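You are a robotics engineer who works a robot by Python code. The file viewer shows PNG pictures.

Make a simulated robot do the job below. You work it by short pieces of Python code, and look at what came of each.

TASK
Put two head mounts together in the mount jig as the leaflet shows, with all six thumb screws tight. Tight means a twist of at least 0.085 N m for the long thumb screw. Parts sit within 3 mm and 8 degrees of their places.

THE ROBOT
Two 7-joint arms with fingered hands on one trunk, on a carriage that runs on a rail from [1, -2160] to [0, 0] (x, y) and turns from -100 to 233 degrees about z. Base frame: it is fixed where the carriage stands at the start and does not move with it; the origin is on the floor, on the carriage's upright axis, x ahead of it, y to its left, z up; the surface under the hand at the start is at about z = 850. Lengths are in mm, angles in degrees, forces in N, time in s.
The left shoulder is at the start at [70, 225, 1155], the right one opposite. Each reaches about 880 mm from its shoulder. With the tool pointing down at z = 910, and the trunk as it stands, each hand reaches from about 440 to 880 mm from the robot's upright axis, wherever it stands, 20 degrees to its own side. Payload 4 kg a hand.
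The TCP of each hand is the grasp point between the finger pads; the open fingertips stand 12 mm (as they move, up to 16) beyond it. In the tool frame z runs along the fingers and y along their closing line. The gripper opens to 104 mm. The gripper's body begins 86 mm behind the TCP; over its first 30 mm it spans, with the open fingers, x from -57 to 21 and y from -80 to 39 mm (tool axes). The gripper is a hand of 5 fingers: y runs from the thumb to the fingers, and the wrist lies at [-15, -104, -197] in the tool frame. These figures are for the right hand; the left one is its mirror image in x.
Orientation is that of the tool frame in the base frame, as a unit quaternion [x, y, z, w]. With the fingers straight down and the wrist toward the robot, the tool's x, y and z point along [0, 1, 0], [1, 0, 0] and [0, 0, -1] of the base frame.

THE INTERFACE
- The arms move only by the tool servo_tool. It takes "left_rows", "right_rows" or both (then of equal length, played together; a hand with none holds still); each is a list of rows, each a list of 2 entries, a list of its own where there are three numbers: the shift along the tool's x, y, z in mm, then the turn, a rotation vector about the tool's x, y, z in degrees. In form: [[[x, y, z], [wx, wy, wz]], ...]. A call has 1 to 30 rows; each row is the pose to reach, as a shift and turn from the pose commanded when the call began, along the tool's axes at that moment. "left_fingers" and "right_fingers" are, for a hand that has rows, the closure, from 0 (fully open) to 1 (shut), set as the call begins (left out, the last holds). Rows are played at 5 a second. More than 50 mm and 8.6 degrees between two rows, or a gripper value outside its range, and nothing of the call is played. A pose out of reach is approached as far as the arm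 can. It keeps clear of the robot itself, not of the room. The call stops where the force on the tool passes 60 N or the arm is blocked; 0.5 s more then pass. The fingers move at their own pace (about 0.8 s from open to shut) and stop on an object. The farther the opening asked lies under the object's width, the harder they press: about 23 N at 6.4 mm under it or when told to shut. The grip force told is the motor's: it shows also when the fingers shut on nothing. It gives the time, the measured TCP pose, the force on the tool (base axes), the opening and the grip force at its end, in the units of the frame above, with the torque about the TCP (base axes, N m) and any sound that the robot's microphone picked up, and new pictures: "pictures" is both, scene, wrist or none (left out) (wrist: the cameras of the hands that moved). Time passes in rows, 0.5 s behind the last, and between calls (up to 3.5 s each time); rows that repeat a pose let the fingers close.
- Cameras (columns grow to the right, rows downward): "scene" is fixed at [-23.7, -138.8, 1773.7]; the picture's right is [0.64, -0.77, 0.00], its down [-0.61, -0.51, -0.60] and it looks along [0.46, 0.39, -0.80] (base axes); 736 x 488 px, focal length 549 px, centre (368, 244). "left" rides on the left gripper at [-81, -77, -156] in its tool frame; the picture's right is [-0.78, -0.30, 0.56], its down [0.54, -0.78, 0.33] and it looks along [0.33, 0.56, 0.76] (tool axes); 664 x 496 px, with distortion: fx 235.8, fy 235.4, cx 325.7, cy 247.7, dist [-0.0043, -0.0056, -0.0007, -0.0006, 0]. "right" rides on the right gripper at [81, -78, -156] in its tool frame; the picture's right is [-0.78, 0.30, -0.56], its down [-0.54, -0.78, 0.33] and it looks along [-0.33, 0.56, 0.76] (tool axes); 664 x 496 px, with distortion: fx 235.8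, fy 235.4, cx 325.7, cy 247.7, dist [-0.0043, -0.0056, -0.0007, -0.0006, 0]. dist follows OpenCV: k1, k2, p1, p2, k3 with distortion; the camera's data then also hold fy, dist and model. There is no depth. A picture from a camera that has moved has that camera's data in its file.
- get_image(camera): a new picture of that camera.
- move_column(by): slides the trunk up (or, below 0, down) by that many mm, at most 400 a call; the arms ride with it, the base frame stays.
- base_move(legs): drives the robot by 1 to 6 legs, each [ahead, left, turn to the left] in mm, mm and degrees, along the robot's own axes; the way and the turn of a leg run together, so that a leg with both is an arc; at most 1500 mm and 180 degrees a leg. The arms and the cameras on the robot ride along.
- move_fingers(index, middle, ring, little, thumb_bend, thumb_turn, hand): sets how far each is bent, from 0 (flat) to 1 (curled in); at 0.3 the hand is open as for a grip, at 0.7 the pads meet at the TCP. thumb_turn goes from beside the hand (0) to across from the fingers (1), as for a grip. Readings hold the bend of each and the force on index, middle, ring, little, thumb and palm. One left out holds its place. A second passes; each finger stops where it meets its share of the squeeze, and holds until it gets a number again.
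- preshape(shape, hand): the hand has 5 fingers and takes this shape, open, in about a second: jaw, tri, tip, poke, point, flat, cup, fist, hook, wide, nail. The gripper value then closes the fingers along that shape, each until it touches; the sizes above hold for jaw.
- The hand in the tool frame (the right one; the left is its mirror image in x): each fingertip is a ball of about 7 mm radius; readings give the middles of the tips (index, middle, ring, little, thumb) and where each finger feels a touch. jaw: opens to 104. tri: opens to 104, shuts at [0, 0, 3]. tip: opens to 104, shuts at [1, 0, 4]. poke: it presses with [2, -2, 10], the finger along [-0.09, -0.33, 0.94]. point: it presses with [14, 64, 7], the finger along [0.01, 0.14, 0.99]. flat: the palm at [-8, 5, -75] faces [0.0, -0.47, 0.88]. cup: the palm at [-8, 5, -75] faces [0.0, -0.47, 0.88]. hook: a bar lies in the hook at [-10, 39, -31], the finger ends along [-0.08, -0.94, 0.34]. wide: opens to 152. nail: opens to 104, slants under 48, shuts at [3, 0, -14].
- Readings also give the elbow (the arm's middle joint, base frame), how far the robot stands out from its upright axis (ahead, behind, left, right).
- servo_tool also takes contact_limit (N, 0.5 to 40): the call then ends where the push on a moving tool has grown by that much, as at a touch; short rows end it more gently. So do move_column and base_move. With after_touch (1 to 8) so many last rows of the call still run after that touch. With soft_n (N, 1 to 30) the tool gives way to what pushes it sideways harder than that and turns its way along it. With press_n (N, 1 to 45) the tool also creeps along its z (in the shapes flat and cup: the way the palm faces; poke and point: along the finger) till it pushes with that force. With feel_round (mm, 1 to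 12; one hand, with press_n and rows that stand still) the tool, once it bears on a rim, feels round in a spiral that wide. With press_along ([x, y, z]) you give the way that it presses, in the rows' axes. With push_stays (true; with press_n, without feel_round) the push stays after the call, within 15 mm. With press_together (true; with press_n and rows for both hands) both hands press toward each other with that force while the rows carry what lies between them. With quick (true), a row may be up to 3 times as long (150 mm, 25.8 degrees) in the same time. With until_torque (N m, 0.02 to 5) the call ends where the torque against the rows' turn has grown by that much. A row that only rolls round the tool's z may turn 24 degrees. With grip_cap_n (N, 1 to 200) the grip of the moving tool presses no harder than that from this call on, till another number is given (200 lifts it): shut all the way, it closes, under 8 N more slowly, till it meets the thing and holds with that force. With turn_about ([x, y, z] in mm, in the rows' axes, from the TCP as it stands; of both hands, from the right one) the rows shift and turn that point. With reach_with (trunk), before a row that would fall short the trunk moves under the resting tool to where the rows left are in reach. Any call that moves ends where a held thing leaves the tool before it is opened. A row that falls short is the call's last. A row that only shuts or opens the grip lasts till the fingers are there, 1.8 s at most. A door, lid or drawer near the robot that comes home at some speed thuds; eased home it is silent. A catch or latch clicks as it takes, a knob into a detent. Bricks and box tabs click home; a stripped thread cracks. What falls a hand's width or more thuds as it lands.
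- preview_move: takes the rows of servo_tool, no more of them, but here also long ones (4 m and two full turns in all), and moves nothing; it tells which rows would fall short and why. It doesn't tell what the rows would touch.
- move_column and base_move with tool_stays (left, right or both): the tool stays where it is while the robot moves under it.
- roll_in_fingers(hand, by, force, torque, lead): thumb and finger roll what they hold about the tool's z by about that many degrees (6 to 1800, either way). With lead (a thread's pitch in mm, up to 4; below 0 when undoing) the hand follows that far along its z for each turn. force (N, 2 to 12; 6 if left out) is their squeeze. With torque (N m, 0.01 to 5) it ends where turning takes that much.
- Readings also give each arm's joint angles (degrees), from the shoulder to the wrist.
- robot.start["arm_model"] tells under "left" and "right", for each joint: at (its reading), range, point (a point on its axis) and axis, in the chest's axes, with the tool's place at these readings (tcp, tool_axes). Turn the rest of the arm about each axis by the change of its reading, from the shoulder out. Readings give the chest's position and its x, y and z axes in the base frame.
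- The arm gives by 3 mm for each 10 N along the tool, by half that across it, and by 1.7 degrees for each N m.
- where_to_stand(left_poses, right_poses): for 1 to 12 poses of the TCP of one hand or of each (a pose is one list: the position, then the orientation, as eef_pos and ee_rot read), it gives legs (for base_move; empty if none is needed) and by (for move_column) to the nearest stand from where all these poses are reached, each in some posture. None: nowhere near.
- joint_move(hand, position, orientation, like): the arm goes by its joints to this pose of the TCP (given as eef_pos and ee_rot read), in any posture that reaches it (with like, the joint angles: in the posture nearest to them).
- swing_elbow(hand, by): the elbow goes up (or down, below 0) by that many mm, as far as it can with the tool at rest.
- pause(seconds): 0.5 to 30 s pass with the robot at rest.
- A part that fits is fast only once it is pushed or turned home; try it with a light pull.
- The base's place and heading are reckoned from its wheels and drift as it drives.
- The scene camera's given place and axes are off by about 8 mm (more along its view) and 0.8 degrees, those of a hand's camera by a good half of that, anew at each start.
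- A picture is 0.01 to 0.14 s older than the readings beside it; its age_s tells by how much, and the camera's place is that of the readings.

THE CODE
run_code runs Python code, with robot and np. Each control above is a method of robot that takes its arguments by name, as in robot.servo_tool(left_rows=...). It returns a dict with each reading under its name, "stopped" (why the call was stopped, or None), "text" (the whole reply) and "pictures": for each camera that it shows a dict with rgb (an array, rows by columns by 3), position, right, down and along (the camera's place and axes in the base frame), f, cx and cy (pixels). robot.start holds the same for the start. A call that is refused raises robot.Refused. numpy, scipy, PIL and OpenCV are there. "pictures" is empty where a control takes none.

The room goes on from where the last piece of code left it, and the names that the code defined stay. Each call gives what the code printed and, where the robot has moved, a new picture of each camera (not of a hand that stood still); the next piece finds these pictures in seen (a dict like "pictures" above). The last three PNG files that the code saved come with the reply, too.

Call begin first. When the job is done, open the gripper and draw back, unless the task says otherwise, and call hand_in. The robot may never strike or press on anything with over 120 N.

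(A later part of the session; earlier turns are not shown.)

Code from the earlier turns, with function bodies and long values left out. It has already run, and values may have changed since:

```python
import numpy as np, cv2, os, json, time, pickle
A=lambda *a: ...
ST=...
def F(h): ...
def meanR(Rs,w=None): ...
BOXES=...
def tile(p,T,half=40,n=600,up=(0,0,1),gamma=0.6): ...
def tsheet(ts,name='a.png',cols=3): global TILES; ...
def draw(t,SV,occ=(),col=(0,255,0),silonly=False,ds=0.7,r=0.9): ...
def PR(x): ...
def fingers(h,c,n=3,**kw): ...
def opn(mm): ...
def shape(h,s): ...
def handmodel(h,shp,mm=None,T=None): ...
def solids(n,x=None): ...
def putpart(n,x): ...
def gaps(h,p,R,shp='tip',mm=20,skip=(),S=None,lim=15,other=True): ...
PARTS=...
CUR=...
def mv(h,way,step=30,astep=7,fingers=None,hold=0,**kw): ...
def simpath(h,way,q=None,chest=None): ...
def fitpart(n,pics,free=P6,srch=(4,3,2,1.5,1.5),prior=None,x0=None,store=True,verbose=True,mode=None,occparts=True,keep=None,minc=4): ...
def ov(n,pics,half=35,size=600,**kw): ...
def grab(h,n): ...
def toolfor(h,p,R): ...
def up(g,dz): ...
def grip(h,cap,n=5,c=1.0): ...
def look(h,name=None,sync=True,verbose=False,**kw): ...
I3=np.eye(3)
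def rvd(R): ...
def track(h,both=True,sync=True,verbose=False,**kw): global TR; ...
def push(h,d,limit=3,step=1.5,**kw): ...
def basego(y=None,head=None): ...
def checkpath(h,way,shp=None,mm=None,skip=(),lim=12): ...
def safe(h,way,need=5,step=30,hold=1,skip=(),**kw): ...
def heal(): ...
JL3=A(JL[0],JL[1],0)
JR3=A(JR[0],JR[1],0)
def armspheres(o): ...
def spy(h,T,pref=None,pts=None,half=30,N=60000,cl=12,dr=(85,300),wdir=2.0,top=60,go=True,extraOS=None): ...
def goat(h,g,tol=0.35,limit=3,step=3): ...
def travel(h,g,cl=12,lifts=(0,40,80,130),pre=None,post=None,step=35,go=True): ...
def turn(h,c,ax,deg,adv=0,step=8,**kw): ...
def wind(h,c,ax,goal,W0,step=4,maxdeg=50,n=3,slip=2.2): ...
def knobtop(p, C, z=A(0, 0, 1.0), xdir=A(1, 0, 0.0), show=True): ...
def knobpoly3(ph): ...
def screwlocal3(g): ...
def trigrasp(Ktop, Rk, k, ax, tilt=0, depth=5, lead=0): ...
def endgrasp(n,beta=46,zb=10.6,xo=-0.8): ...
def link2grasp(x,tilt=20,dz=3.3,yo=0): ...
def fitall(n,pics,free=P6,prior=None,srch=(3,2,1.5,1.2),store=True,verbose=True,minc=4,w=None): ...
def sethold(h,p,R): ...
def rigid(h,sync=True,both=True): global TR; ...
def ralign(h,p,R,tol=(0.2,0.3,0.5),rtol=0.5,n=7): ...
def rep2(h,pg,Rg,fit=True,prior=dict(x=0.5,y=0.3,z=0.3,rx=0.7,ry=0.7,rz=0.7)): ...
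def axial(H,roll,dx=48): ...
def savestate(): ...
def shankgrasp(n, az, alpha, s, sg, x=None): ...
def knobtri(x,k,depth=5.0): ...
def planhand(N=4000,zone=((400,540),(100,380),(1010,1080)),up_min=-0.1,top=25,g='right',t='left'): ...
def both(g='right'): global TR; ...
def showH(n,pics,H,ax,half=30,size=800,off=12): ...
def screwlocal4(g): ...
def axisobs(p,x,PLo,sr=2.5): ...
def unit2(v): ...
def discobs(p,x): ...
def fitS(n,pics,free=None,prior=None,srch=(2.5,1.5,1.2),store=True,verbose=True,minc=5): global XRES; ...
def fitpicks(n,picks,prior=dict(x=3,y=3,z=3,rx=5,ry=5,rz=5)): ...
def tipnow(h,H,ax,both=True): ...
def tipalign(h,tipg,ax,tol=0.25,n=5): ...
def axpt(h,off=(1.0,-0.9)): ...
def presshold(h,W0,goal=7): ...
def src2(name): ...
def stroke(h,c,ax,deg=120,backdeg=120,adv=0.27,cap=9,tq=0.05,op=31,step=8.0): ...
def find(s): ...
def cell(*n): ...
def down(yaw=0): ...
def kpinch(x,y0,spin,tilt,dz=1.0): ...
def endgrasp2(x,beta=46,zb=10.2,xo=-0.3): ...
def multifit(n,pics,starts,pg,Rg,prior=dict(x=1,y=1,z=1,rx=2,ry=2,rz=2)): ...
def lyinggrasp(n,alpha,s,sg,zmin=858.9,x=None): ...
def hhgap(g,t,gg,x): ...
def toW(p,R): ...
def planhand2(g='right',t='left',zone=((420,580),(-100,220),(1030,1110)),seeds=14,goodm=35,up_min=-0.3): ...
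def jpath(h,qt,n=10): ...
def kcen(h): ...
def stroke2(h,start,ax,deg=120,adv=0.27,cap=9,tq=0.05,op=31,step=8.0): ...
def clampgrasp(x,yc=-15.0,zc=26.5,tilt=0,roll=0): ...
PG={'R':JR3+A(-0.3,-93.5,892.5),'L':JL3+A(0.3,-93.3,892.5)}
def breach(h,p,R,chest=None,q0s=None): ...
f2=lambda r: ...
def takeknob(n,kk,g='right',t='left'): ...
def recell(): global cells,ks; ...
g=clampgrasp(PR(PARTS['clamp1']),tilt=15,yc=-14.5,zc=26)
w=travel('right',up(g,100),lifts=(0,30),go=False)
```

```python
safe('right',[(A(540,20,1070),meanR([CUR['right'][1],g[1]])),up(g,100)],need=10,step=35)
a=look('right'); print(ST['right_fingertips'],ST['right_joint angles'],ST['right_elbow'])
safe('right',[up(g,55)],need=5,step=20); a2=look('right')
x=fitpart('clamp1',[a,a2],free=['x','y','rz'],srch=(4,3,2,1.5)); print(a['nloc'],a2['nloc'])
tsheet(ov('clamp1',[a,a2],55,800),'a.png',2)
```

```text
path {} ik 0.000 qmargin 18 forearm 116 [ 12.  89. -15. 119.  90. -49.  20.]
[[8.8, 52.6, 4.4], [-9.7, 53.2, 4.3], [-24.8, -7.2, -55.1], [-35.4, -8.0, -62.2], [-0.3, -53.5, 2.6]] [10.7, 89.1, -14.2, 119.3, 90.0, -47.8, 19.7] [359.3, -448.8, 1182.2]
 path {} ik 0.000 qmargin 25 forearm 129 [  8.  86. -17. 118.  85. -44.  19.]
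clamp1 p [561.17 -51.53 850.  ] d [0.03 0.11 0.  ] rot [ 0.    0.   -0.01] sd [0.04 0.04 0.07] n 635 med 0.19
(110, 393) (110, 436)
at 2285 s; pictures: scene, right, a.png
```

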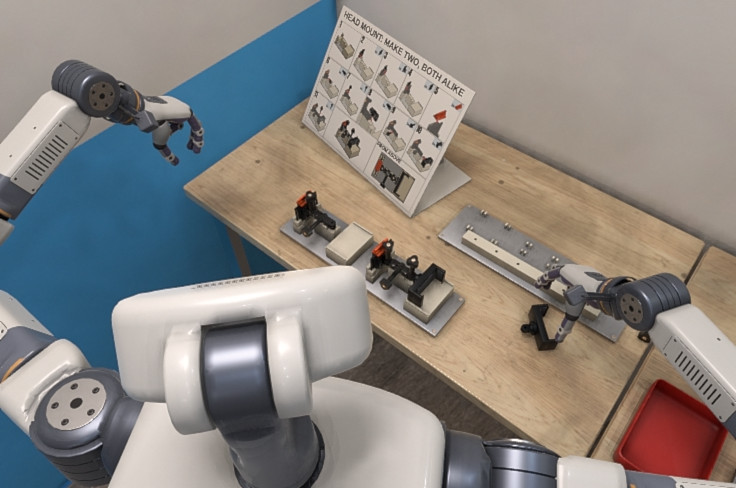

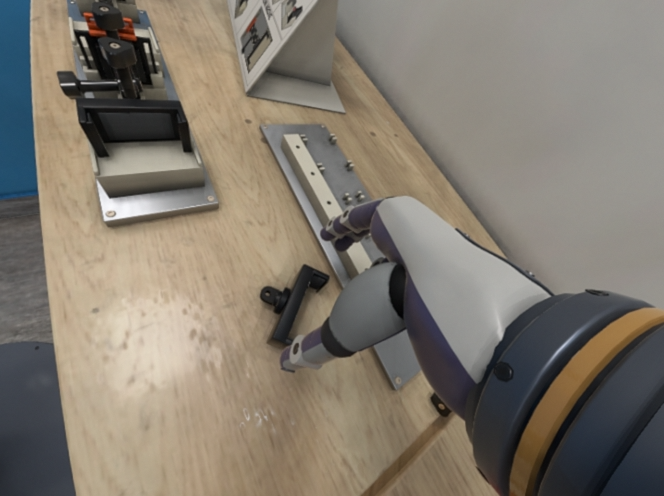

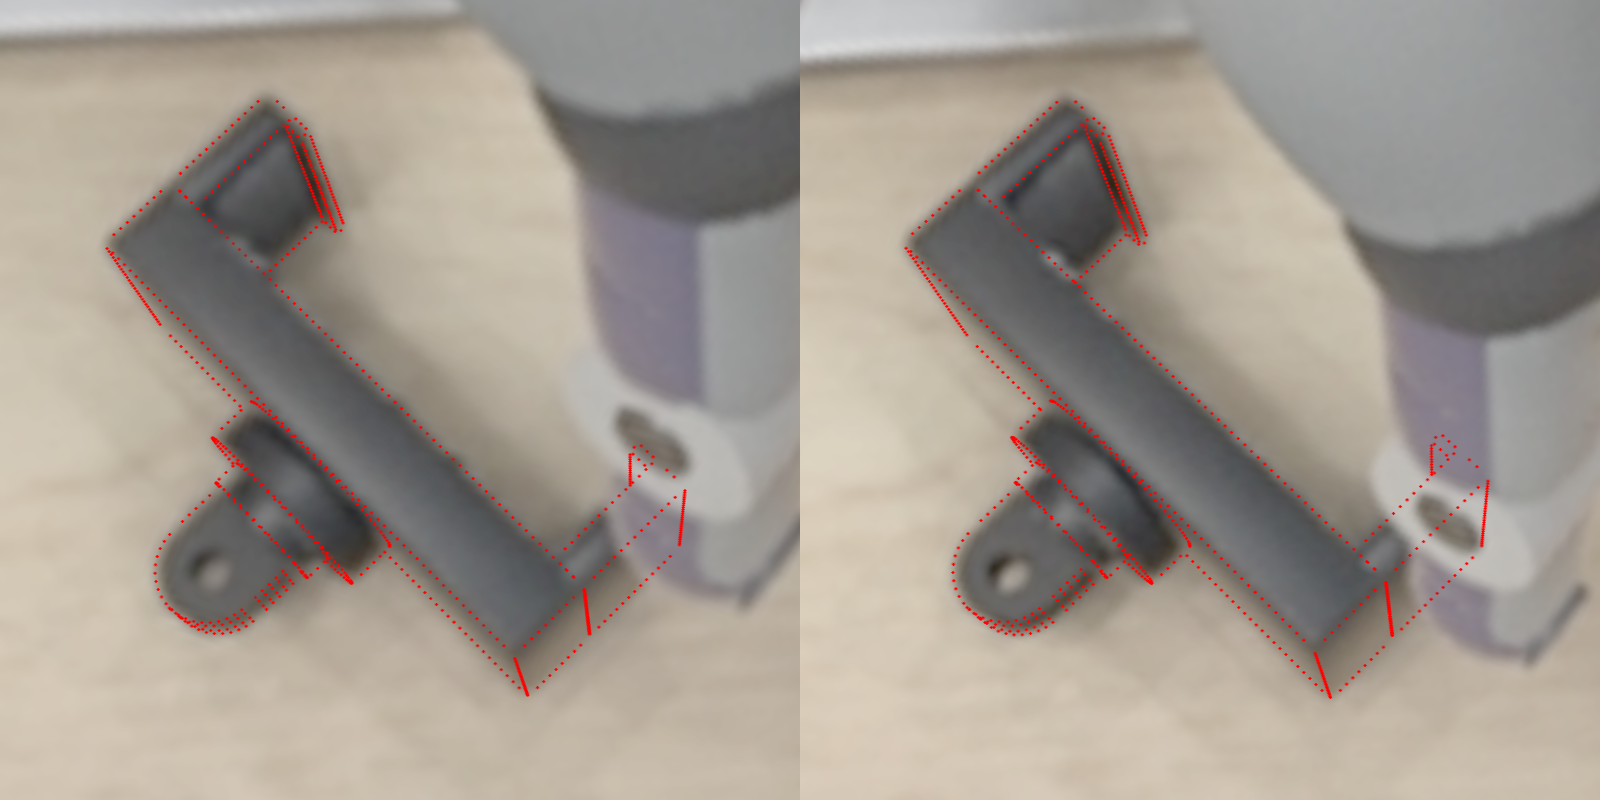

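```python
g=clampgrasp(PR(PARTS['clamp1']),tilt=15,yc=-14.5,zc=26); print(gaps('right',*g,mm=90,lim=25))
fingers('right',opn(89),2)
safe('right',[up(g,22)],need=3,step=15); look('right')
goat('right',g,tol=0.6,limit=3,step=4); print(ST['right_finger forces'])
grip('right',10,n=8); print(ST['right_fingertips'],ST['right_touch'])
e=look('right'); fitpart('clamp1',[e],free=['x','y','rz'],srch=(3,2,1.5),prior=dict(x=1,y=1,rz=2)); grab('right','clamp1')
r=mv('right',up(CUR['right'],20),step=5,contact_limit=4.,hold=1); print(F('right'),ST['right_finger forces'])
p,R=rigid('right',both=False); x=fitpart('clamp1',TR,prior=dict(x=0.7,y=0.7,z=0.7,rx=2,ry=2,rz=2),srch=(3,2,1.5),store=False)
tsheet(ov('clamp1',TR,55,800),'a.png',1)
```

```text
{'room': (16.4, [0, -53, 3]), 'static': (24.6, [0, 52, 4]), 'clamp1': (6.1, [0, 52, 4])}
 path {'clamp1': (7.5, [0, -51, 3], [571, -62, 899])} ik 0.000 qmargin 27 forearm 129 [  6.  82. -20. 116.  81. -42.  18.]
  at goal err (tool axes) [-0.18  0.17  0.54] rot [-0.15 -0.12 -0.2 ] F [-0.6  0.   0.3]
[0.1, 0.0, 0.1, 0.0, 0.0, 0.0]
grip right open 74.0 force 9.7 [4.3, 4.7, 0.0, 0.0, 9.2, 0.0] tips [8.1, 42.9, 4.1] [0.2, -46.7, 3.7] F [-0.3 -0.3  0.6]
[[8.1, 42.9, 4.1], [-9.0, 42.5, 3.7], [-24.6, -5.7, -64.1], [-36.6, -7.3, -70.8], [0.2, -46.7, 3.7]] [[7.9, 38.3, 3.2], [-9.3, 38.0, 4.3], None, None, [-0.1, -41.6, 3.4]]
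clamp1 p [560.43 -52.38 850.  ] d [-0.74 -0.86  0.  ] rot [ 0.   0.  -0.5] sd [0.06 0.05 0.08] n 253 med 0.21
[ 0.1 -0.6 -1.6] [4.4, 4.8, 0.0, 0.0, 9.2, 0.0]
clamp1 p [559.81 -51.52 869.83] d [-0.1   0.32  0.15] rot [1.2  0.02 0.24] sd [0.15 0.12 0.34 0.23 0.2  0.08] n 239 med 0.17
at 2293 s; pictures: scene, right, a.png
```

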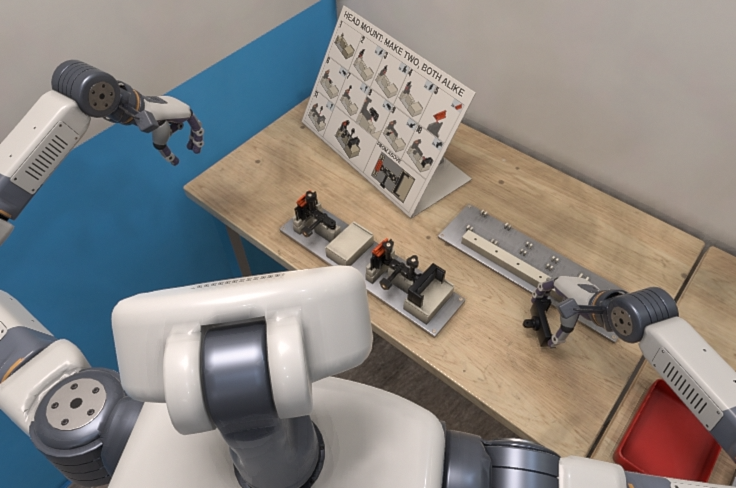

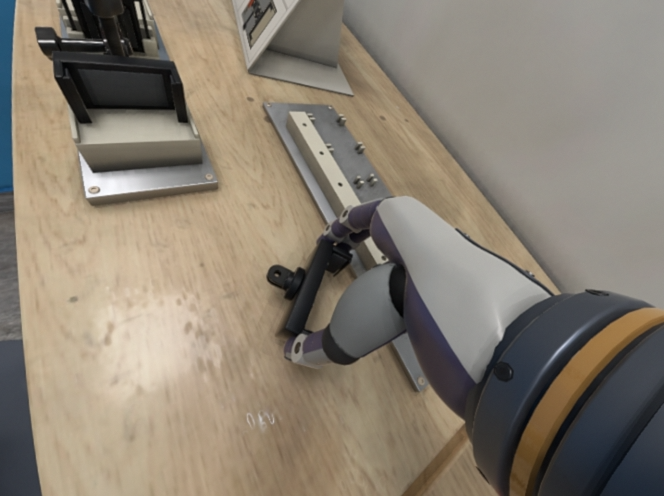

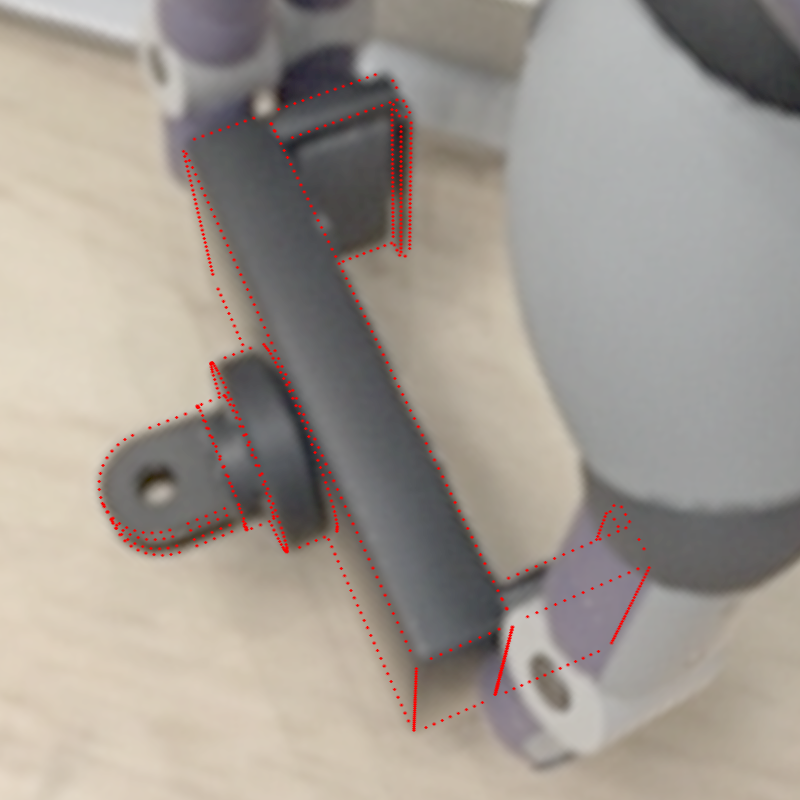

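```python
sethold('right',*PR(x))
p4,R4=PR(PARTS['link4']); print(p4-JL3,rvd(R4),PR(PARTS['link3'])[0]-JR3,rvd(PR(PARTS['link3'])[1]))
pg=PG['L']; print(pg-JL3)
gt=toolfor('right',pg+A(0,-18,10),I3)
Rm=meanR([CUR['right'][1],gt[1]])
way=[up(CUR['right'],60),(A(560,40,1030),CUR['right'][1]),(A(520,200,1050),Rm),up(gt,110),up(gt,45)]
safe('right',way,need=8,step=25,astep=6); print(ST['right_joint angles'],ST['right_finger forces'])
p,R=rigid('right',both=False)
xl=fitall('link4',TR,free=['x','y','rz'],prior=dict(x=1,y=1,rz=1.5),store=False); print(PR(xl)[0]-JL3,rvd(PR(xl)[1]))
print(checkpath('right',[gt]))
tsheet([draw(t,solids('link4',xl),col=(0,255,0),ds=1.5) for t in ov('clamp1',TR,70,900,T=JL3+A(0,-90,920))],'a.png',1)
```

```text
[  0.36 -59.57 911.8 ] [ 0.35 90.02  1.9 ] [ -0.52 -58.71 911.47] [-0.02 90.43  0.57]
[  0.3 -93.3 892.5]
 path {} ik 0.000 qmargin 3 forearm 89 [  65.    6.  -64.   94.   24. -106.   97.]
[75.7, 9.9, -75.9, 93.7, 37.3, -100.9, 107.1] [4.4, 4.8, 0.1, 0.0, 9.2, 0.0]
link4 p [484.04 395.59 911.8 ] d [-0.99 -0.1   0.  ] rot [ 0.    0.   -0.96] sd [0.06 0.08 0.34] n 190 med 0.26
[ -0.63 -59.67 911.8 ] [ 1.1  90.01  1.15]
 path {'static': (5.4, [0, 37, 27], [486, 329, 929]), 'link4': (3.2, [37, -1, 21], [486, 329, 929])} ik 0.000 qmargin 15 forearm 102 [ 72.  10. -79.  93.  34. -97. 109.]
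3.2
at 2298 s; pictures: scene, right, a.png
```

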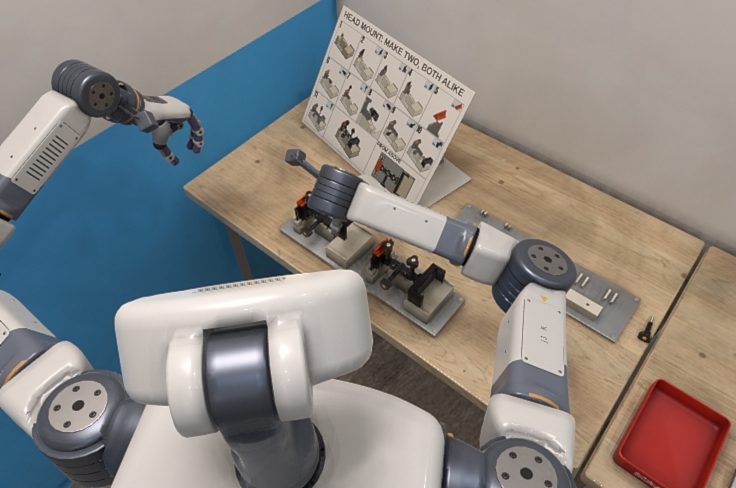

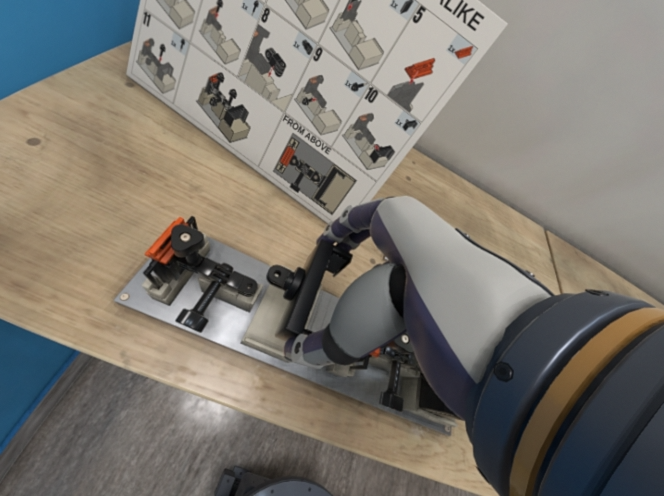

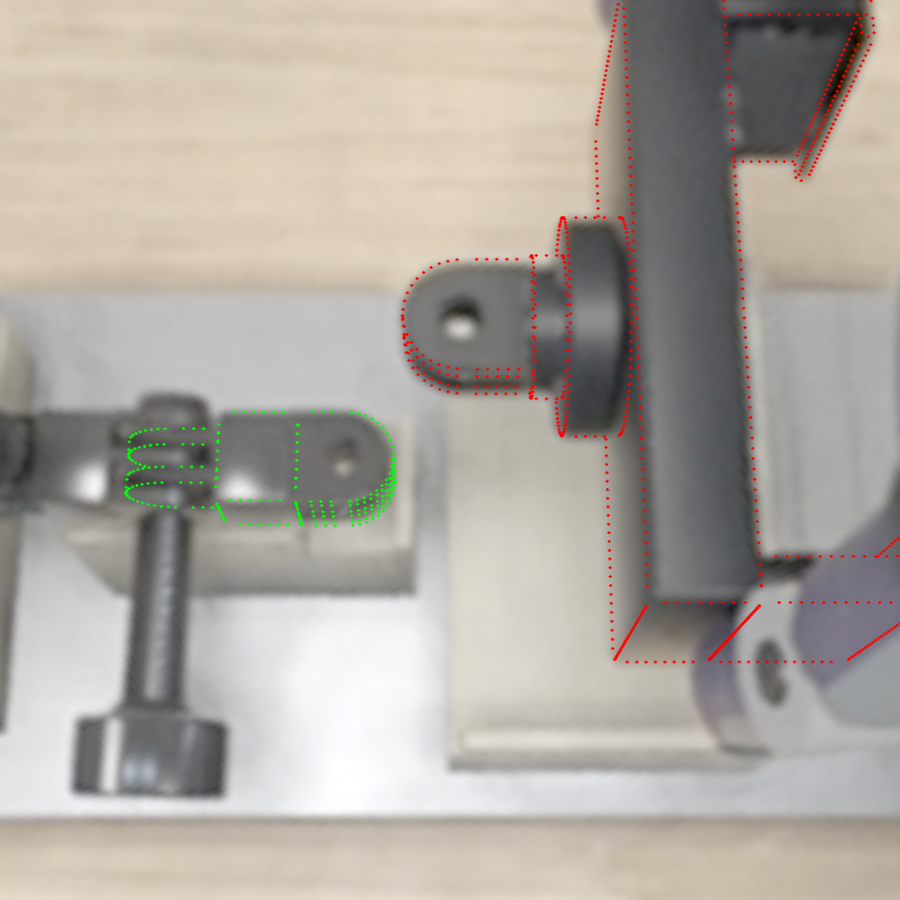

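```python
putpart('link4',xl)
H3=JL3+A(-0.35,-73.8,919.4); pg=A(JL3[0]-0.1,H3[1]-19.75,892.5); PG['L']=pg
gt=toolfor('right',pg+A(0,-19,10),I3)
safe('right',[up(gt,12),gt],need=3,step=12)
T=JL3+A(0,-80,912)
shape('left','fist')
a=spy('left',T,[(-1,-0.05,0.08)],pts=[T+A(0,0,4),T+A(0,-8,4)],N=60000,half=35,dr=(100,260),wdir=6)
p,R=track('right',verbose=True,prior=dict(x=1,y=1,z=1,rx=3,ry=2,rz=2)); print(p-pg,rvd(R))
tsheet([draw(t,solids('link4'),col=(0,255,0),ds=1.5) for t in ov('clamp1',TR,50,800,T=T+A(0,-15,5))],'a.png',2)
```

```text
path {'link4': (4.4, [37, -1, 21], [486, 328, 929]), 'static': (5.4, [-21, -40, 22], [486, 328, 929])} ik 0.001 qmargin 15 forearm 102 [ 72.  11. -79.  93.  34. -97. 109.]
 spy left dir [-0.99 -0.09  0.09] dist 128 res 2.75 clear 15 q [ 36.  45. -57. 105. -62. -39.  70.]
  err 0.7 nloc (84, 174) [0.1  0.07 0.07]
clamp1 p [483.79 341.12 902.85] d [-0.37 -0.4   0.4 ] rot [-0.87  0.53  0.38] sd [0.07 0.03 0.03 0.07 0.1  0.08] n 373 med 0.22
[ -0.78 -20.58  10.35] [-0.67  0.42  0.41]
at 2304 s; pictures: scene, right, left, a.png
```

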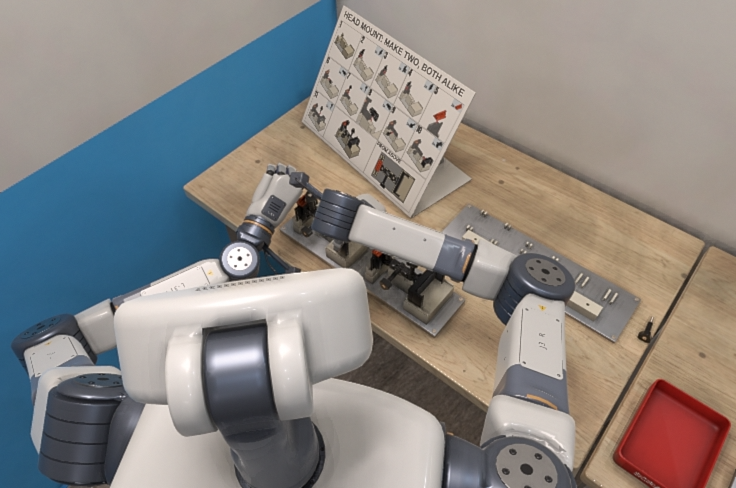

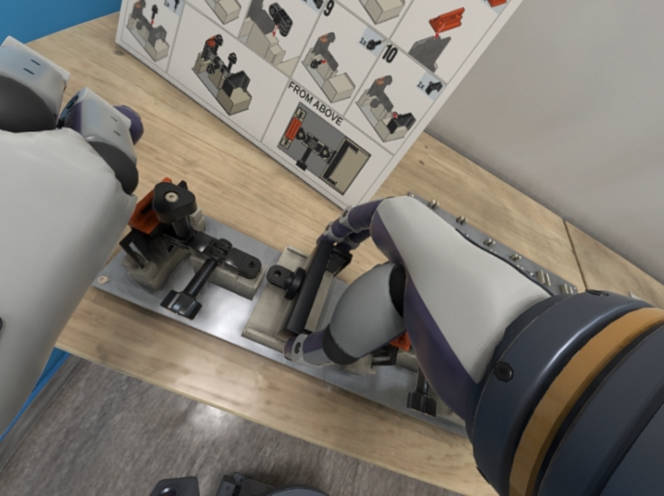

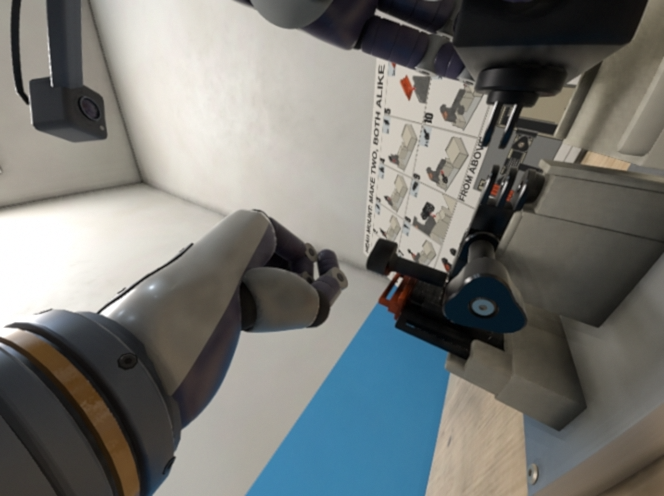

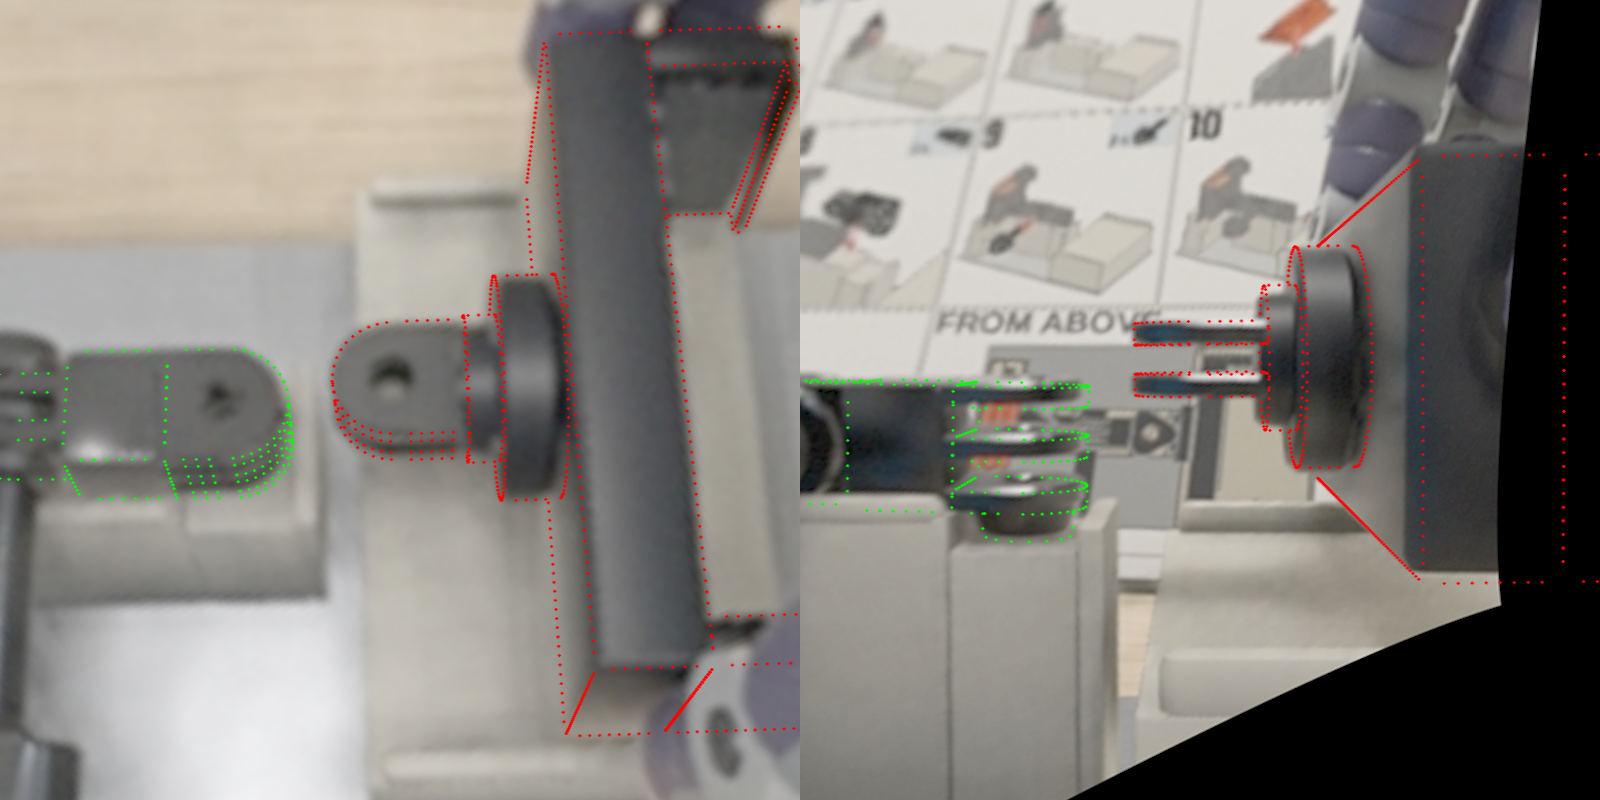

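```python
x=fitpart('clamp1',TR[:1],prior=dict(x=0.7,y=0.7,z=0.2,rx=0.5,ry=0.4,rz=1),srch=(2,1.5),store=True); sethold('right',*PR(x)); print(PR(x)[0]-pg,rvd(PR(x)[1]))
ralign('right',pg+A(0,-18.5,6),I3,tol=(0.3,0.7,0.8),rtol=0.4,n=4)
push('right',(0,0,-7.5),limit=2.5,step=1.0); q,Q=rep2('right',pg,I3)
print(ST['right_finger forces'])
tsheet([draw(t,solids('link4'),col=(0,255,0),ds=1.5) for t in ov('clamp1',TR,45,800,T=T+A(0,-12,3))],'a.png',2)
```

```text
clamp1 p [483.77 340.95 902.91] d [-0.02 -0.18  0.06] rot [-0.27  0.03  0.07] sd [0.12 0.09 0.18 0.18 0.19 0.08] n 238 med 0.17
[ -0.8  -20.76  10.41] [-0.94  0.45  0.48]
 ralign 2 err [ 0.19  0.26 -0.31] rot [ 0.18 -0.37  0.03]
  >> stopped in row 8 (right hand): the force on the tool changed by as much as was asked; the commanded pose now lies on the row's line, as far along as the tool got
 push moved [-0.74  1.22 -4.47] F [0.8 0.7 0.5] T [ 0.02 -0.06  0.02] stop stopped in row 8 (right hand): the force on the tool changed by as much as was asked; the commanded pose now lies on the row's line, as far along as the tool got open 74.6
 rigid [  0.33 -18.69   1.24] [-0.21  0.3  -0.  ] F [0.8 0.7 0.5] cmd-act [-1.24  1.15  0.59]
 fit   [  0.24 -18.4    1.21] [ 0.05  0.3  -0.25] 652 0.33
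[4.2, 5.3, 0.0, 0.1, 9.3, 0.0]
at 2307 s; pictures: scene, right, a.png
```

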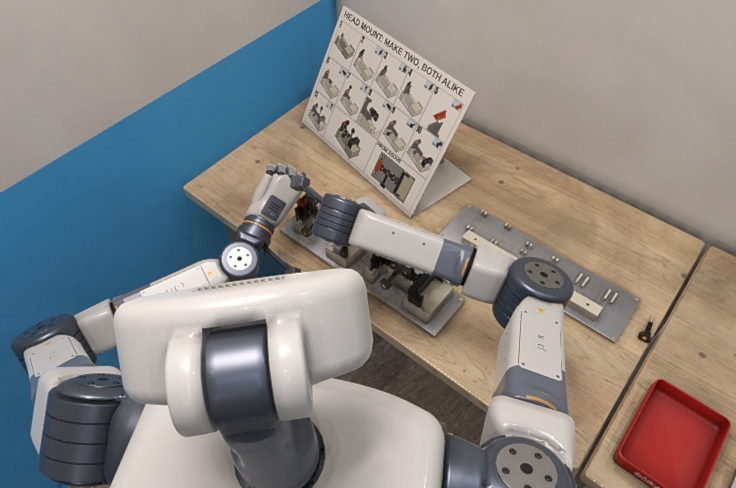

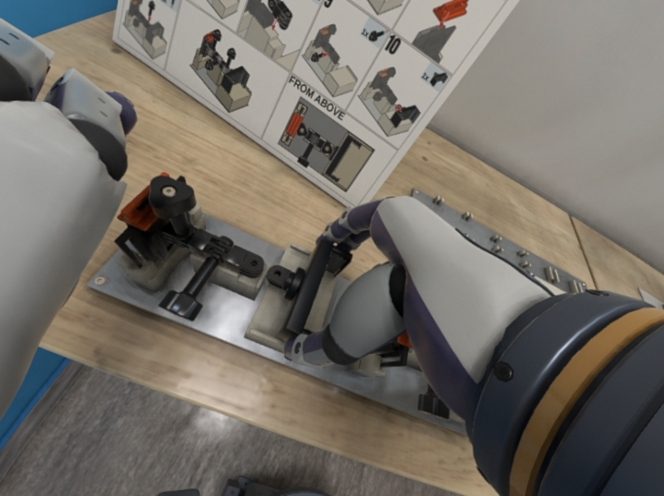

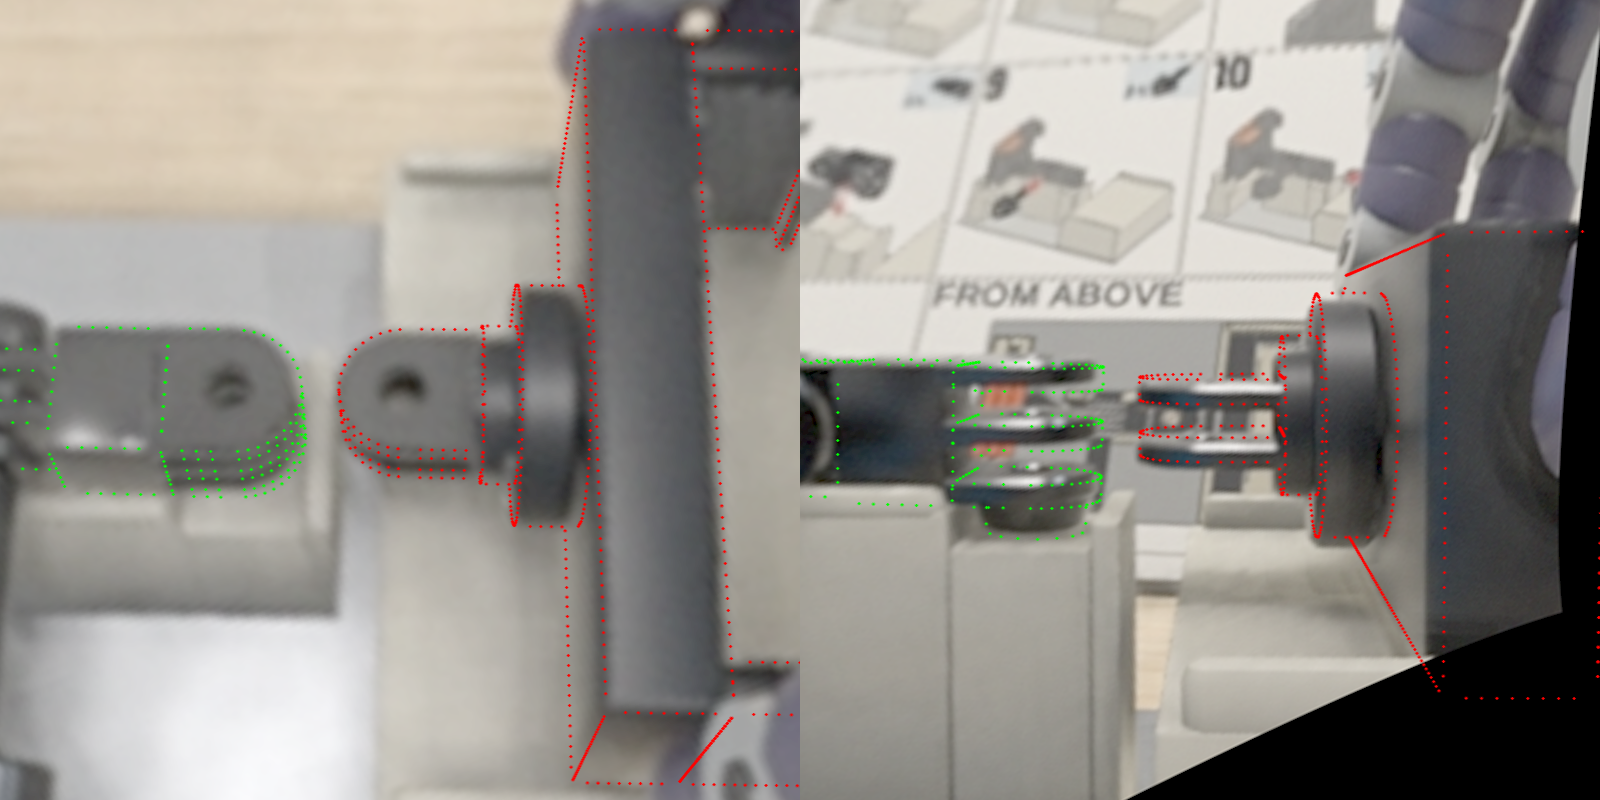

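```python
mv('right',CUR['right'][0]+A(-0.2,0,-0.8),hold=2); print(F('right'))
push('right',(0,3,0),limit=3,step=1.0); rep2('right',pg,I3)
tsheet([tile(TR[1],T+A(0,-3,0),20,800,gamma=0.6),tile(TR[0],T+A(0,-3,5),25,800,gamma=0.6)],'a.png',2)
```

```text
[-0.2 -0.8  0.2]
 push moved [0.18 2.31 0.44] F [ 1.  -0.2  2. ] T [-0.01 -0.05 -0.02] stop None open 74.6
 rigid [  0.31 -16.63   1.12] [-0.21  0.25 -0.02] F [ 1.  -0.2  2. ] cmd-act [-1.39  2.08 -0.09]
 fit   [  0.28 -16.77   0.93] [-0.46  0.17 -0.24] 627 0.27
at 2309 s; pictures: scene, a.png
```

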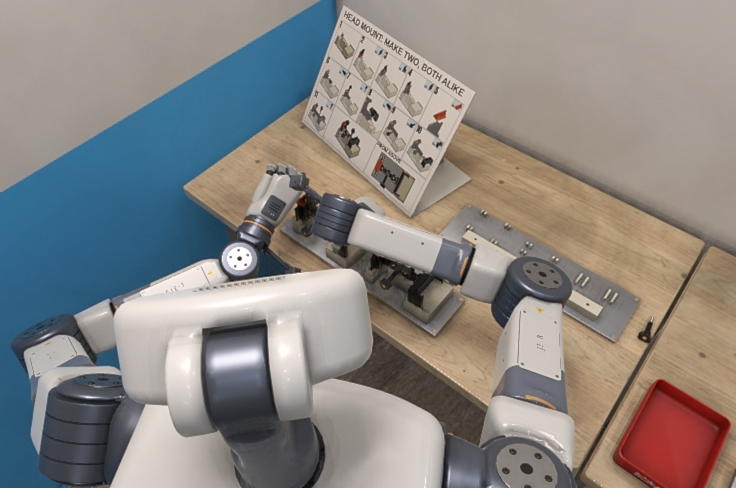

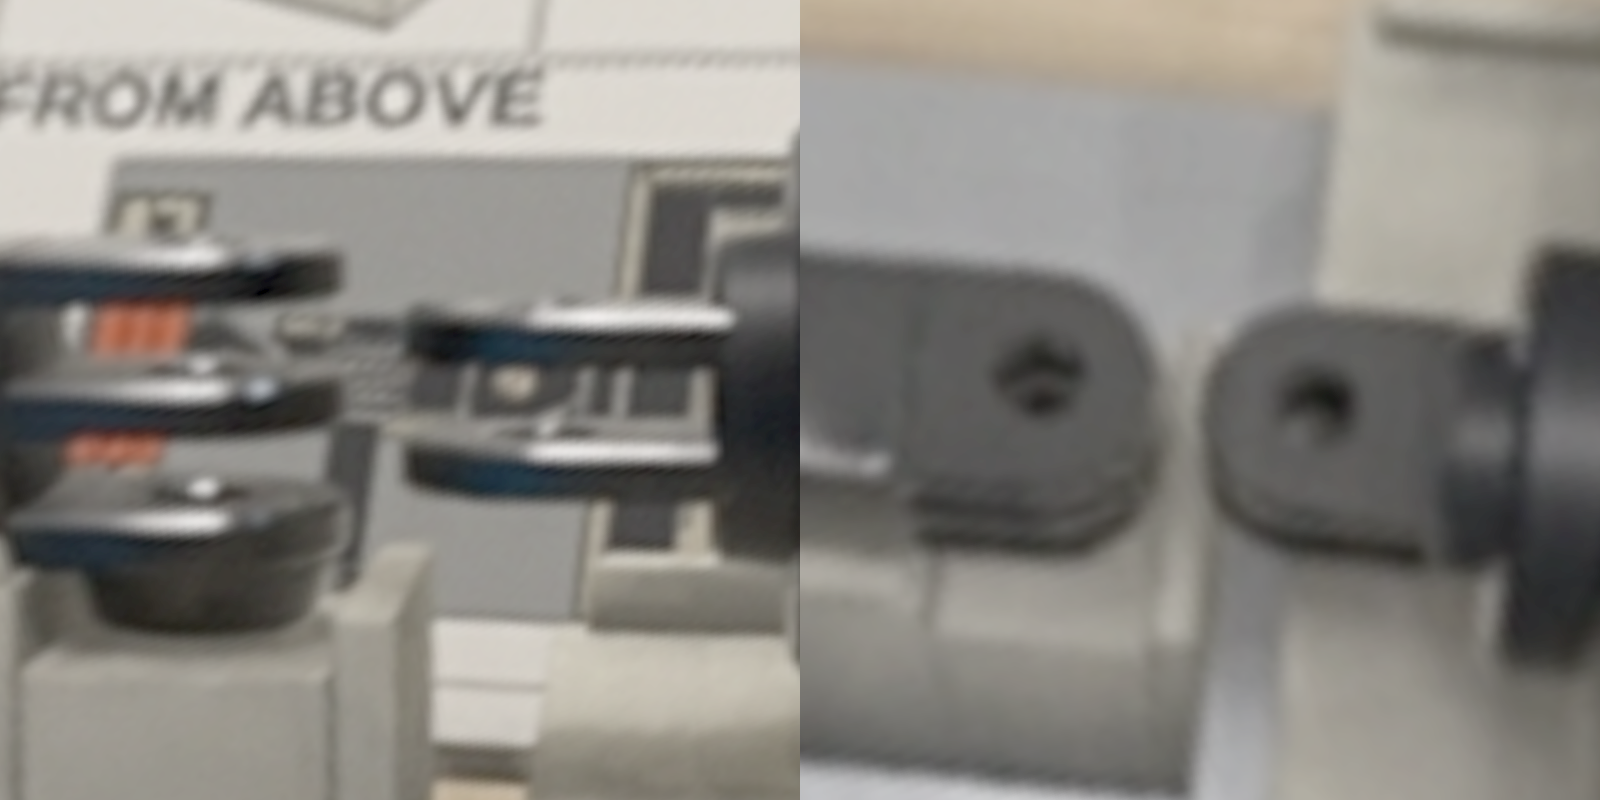

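```python
mv('right',CUR['right'][0]+A(0,0,0.3),hold=1)
push('right',(0,7,0),limit=3,step=1.2); rep2('right',pg,I3)
t1=[tile(TR[1],T+A(0,0,0),25,620,gamma=0.6)]
if not ST['stopped']:
    push('right',(0,7.5,0),limit=3,step=1.2); rep2('right',pg,I3)
tsheet(t1+[tile(TR[1],T+A(0,0,0),25,620,gamma=0.6),tile(TR[0],T+A(0,0,5),25,620,gamma=0.6)],'a.png',3)
```

```text
push moved [0.07 6.59 0.24] F [-0.5 -1.3  0.3] T [ 0.01 -0.01 -0.01] stop None open 74.6
 rigid [ 0.2  -9.49  1.35] [-0.23  0.3   0.  ] F [-0.5 -1.3  0.3] cmd-act [-1.31  1.93 -0.02]
 fit   [ 0.1  -9.32  1.33] [-0.13  0.68 -0.37] 525 0.31
 push moved [-0.02  7.09  1.08] F [ 0.3 -1.1  0.1] T [ 0.03 -0.02 -0.03] stop None open 76.0
 rigid [ 0.24 -1.76  1.08] [-0.2   0.33  0.03] F [ 0.3 -1.1  0.1] cmd-act [-1.37  1.72  0.26]
 fit   [ 0.1  -1.65  0.93] [-0.63  0.27 -0.34] 414 0.31
at 2313 s; pictures: scene, right, a.png
```

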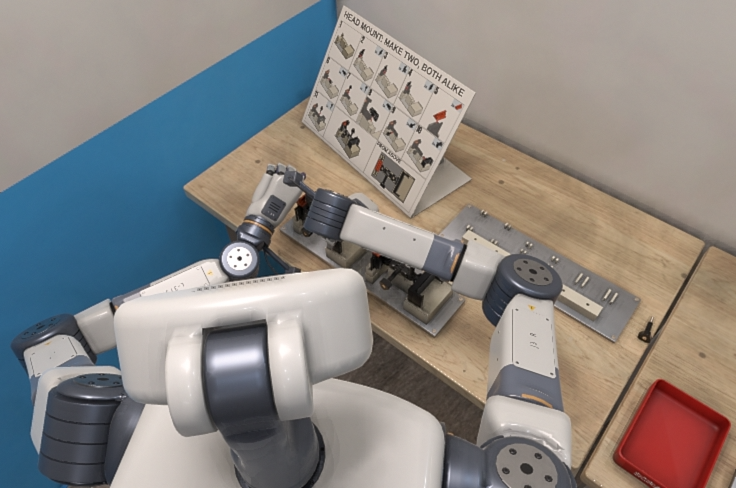

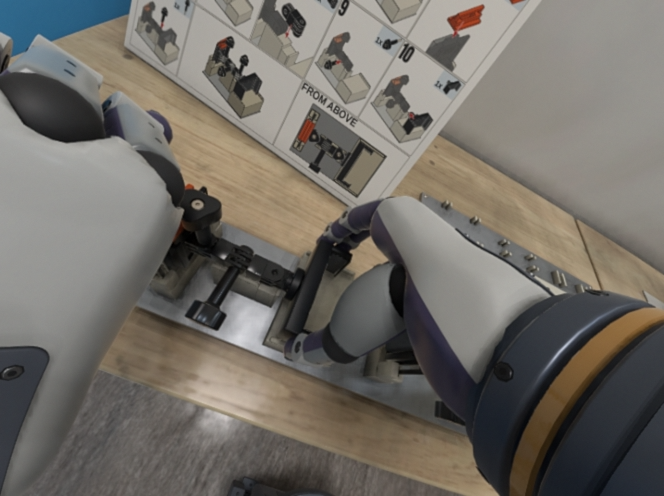

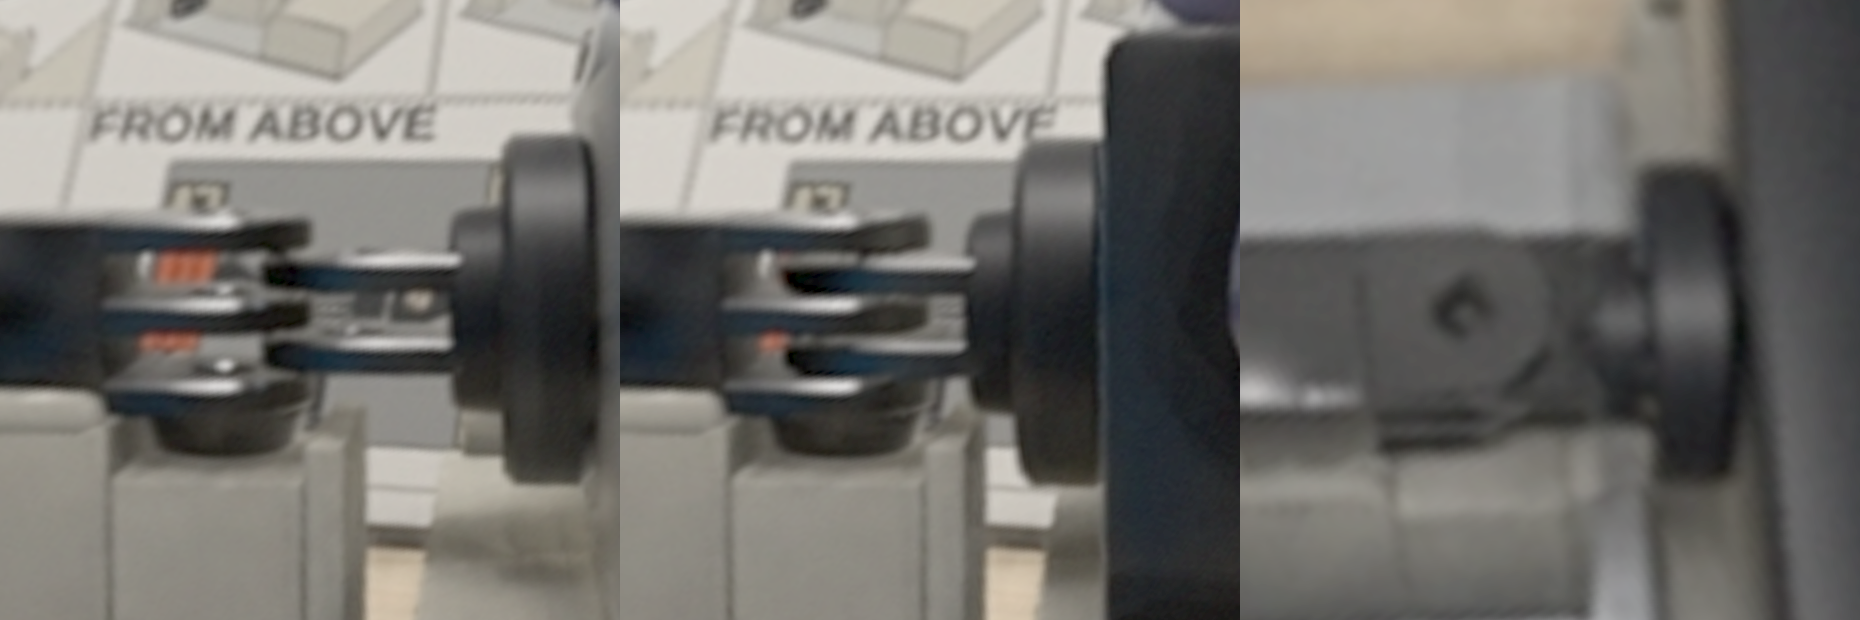

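```python
OS=armspheres('left'); S=handmodel('right','tri',T=ST['right_fingertips']); P=CUR['right'][0]+S[:,:3]@CUR['right'][1].T
d=np.linalg.norm(P[:,None]-OS[0][None],axis=2)-S[:,3][:,None]-OS[1][None]; print(d.min(), S[d.min(1).argmin()])
if d.min()<12:
    safe('left',[CUR['left'][0]+A(-5,12,-3)],need=2,step=6); look('left')
push('right',(0,3.6,0),limit=2.5,step=0.6); q,Q=rep2('right',pg,I3)
tsheet([tile(TR[1],T+A(0,0,0),25,800,gamma=0.6),tile(TR[0],T+A(0,0,5),25,800,gamma=0.6)],'a.png',2)
```

```text
31.149048707230904 [  81.  -78. -160.   26.]
 push moved [ 0.48  1.64 -0.19] F [ 0.7 -1.3  1.3] T [ 0.02 -0.06 -0.05] stop None open 76.0
 rigid [0.55 1.23 0.78] [-0.19  0.27 -0.03] F [ 0.7 -1.3  1.3] cmd-act [-1.65  2.33  0.56]
 fit   [0.19 0.99 0.96] [-0.87  0.34  0.  ] 404 0.31
at 2315 s; pictures: scene, a.png
```

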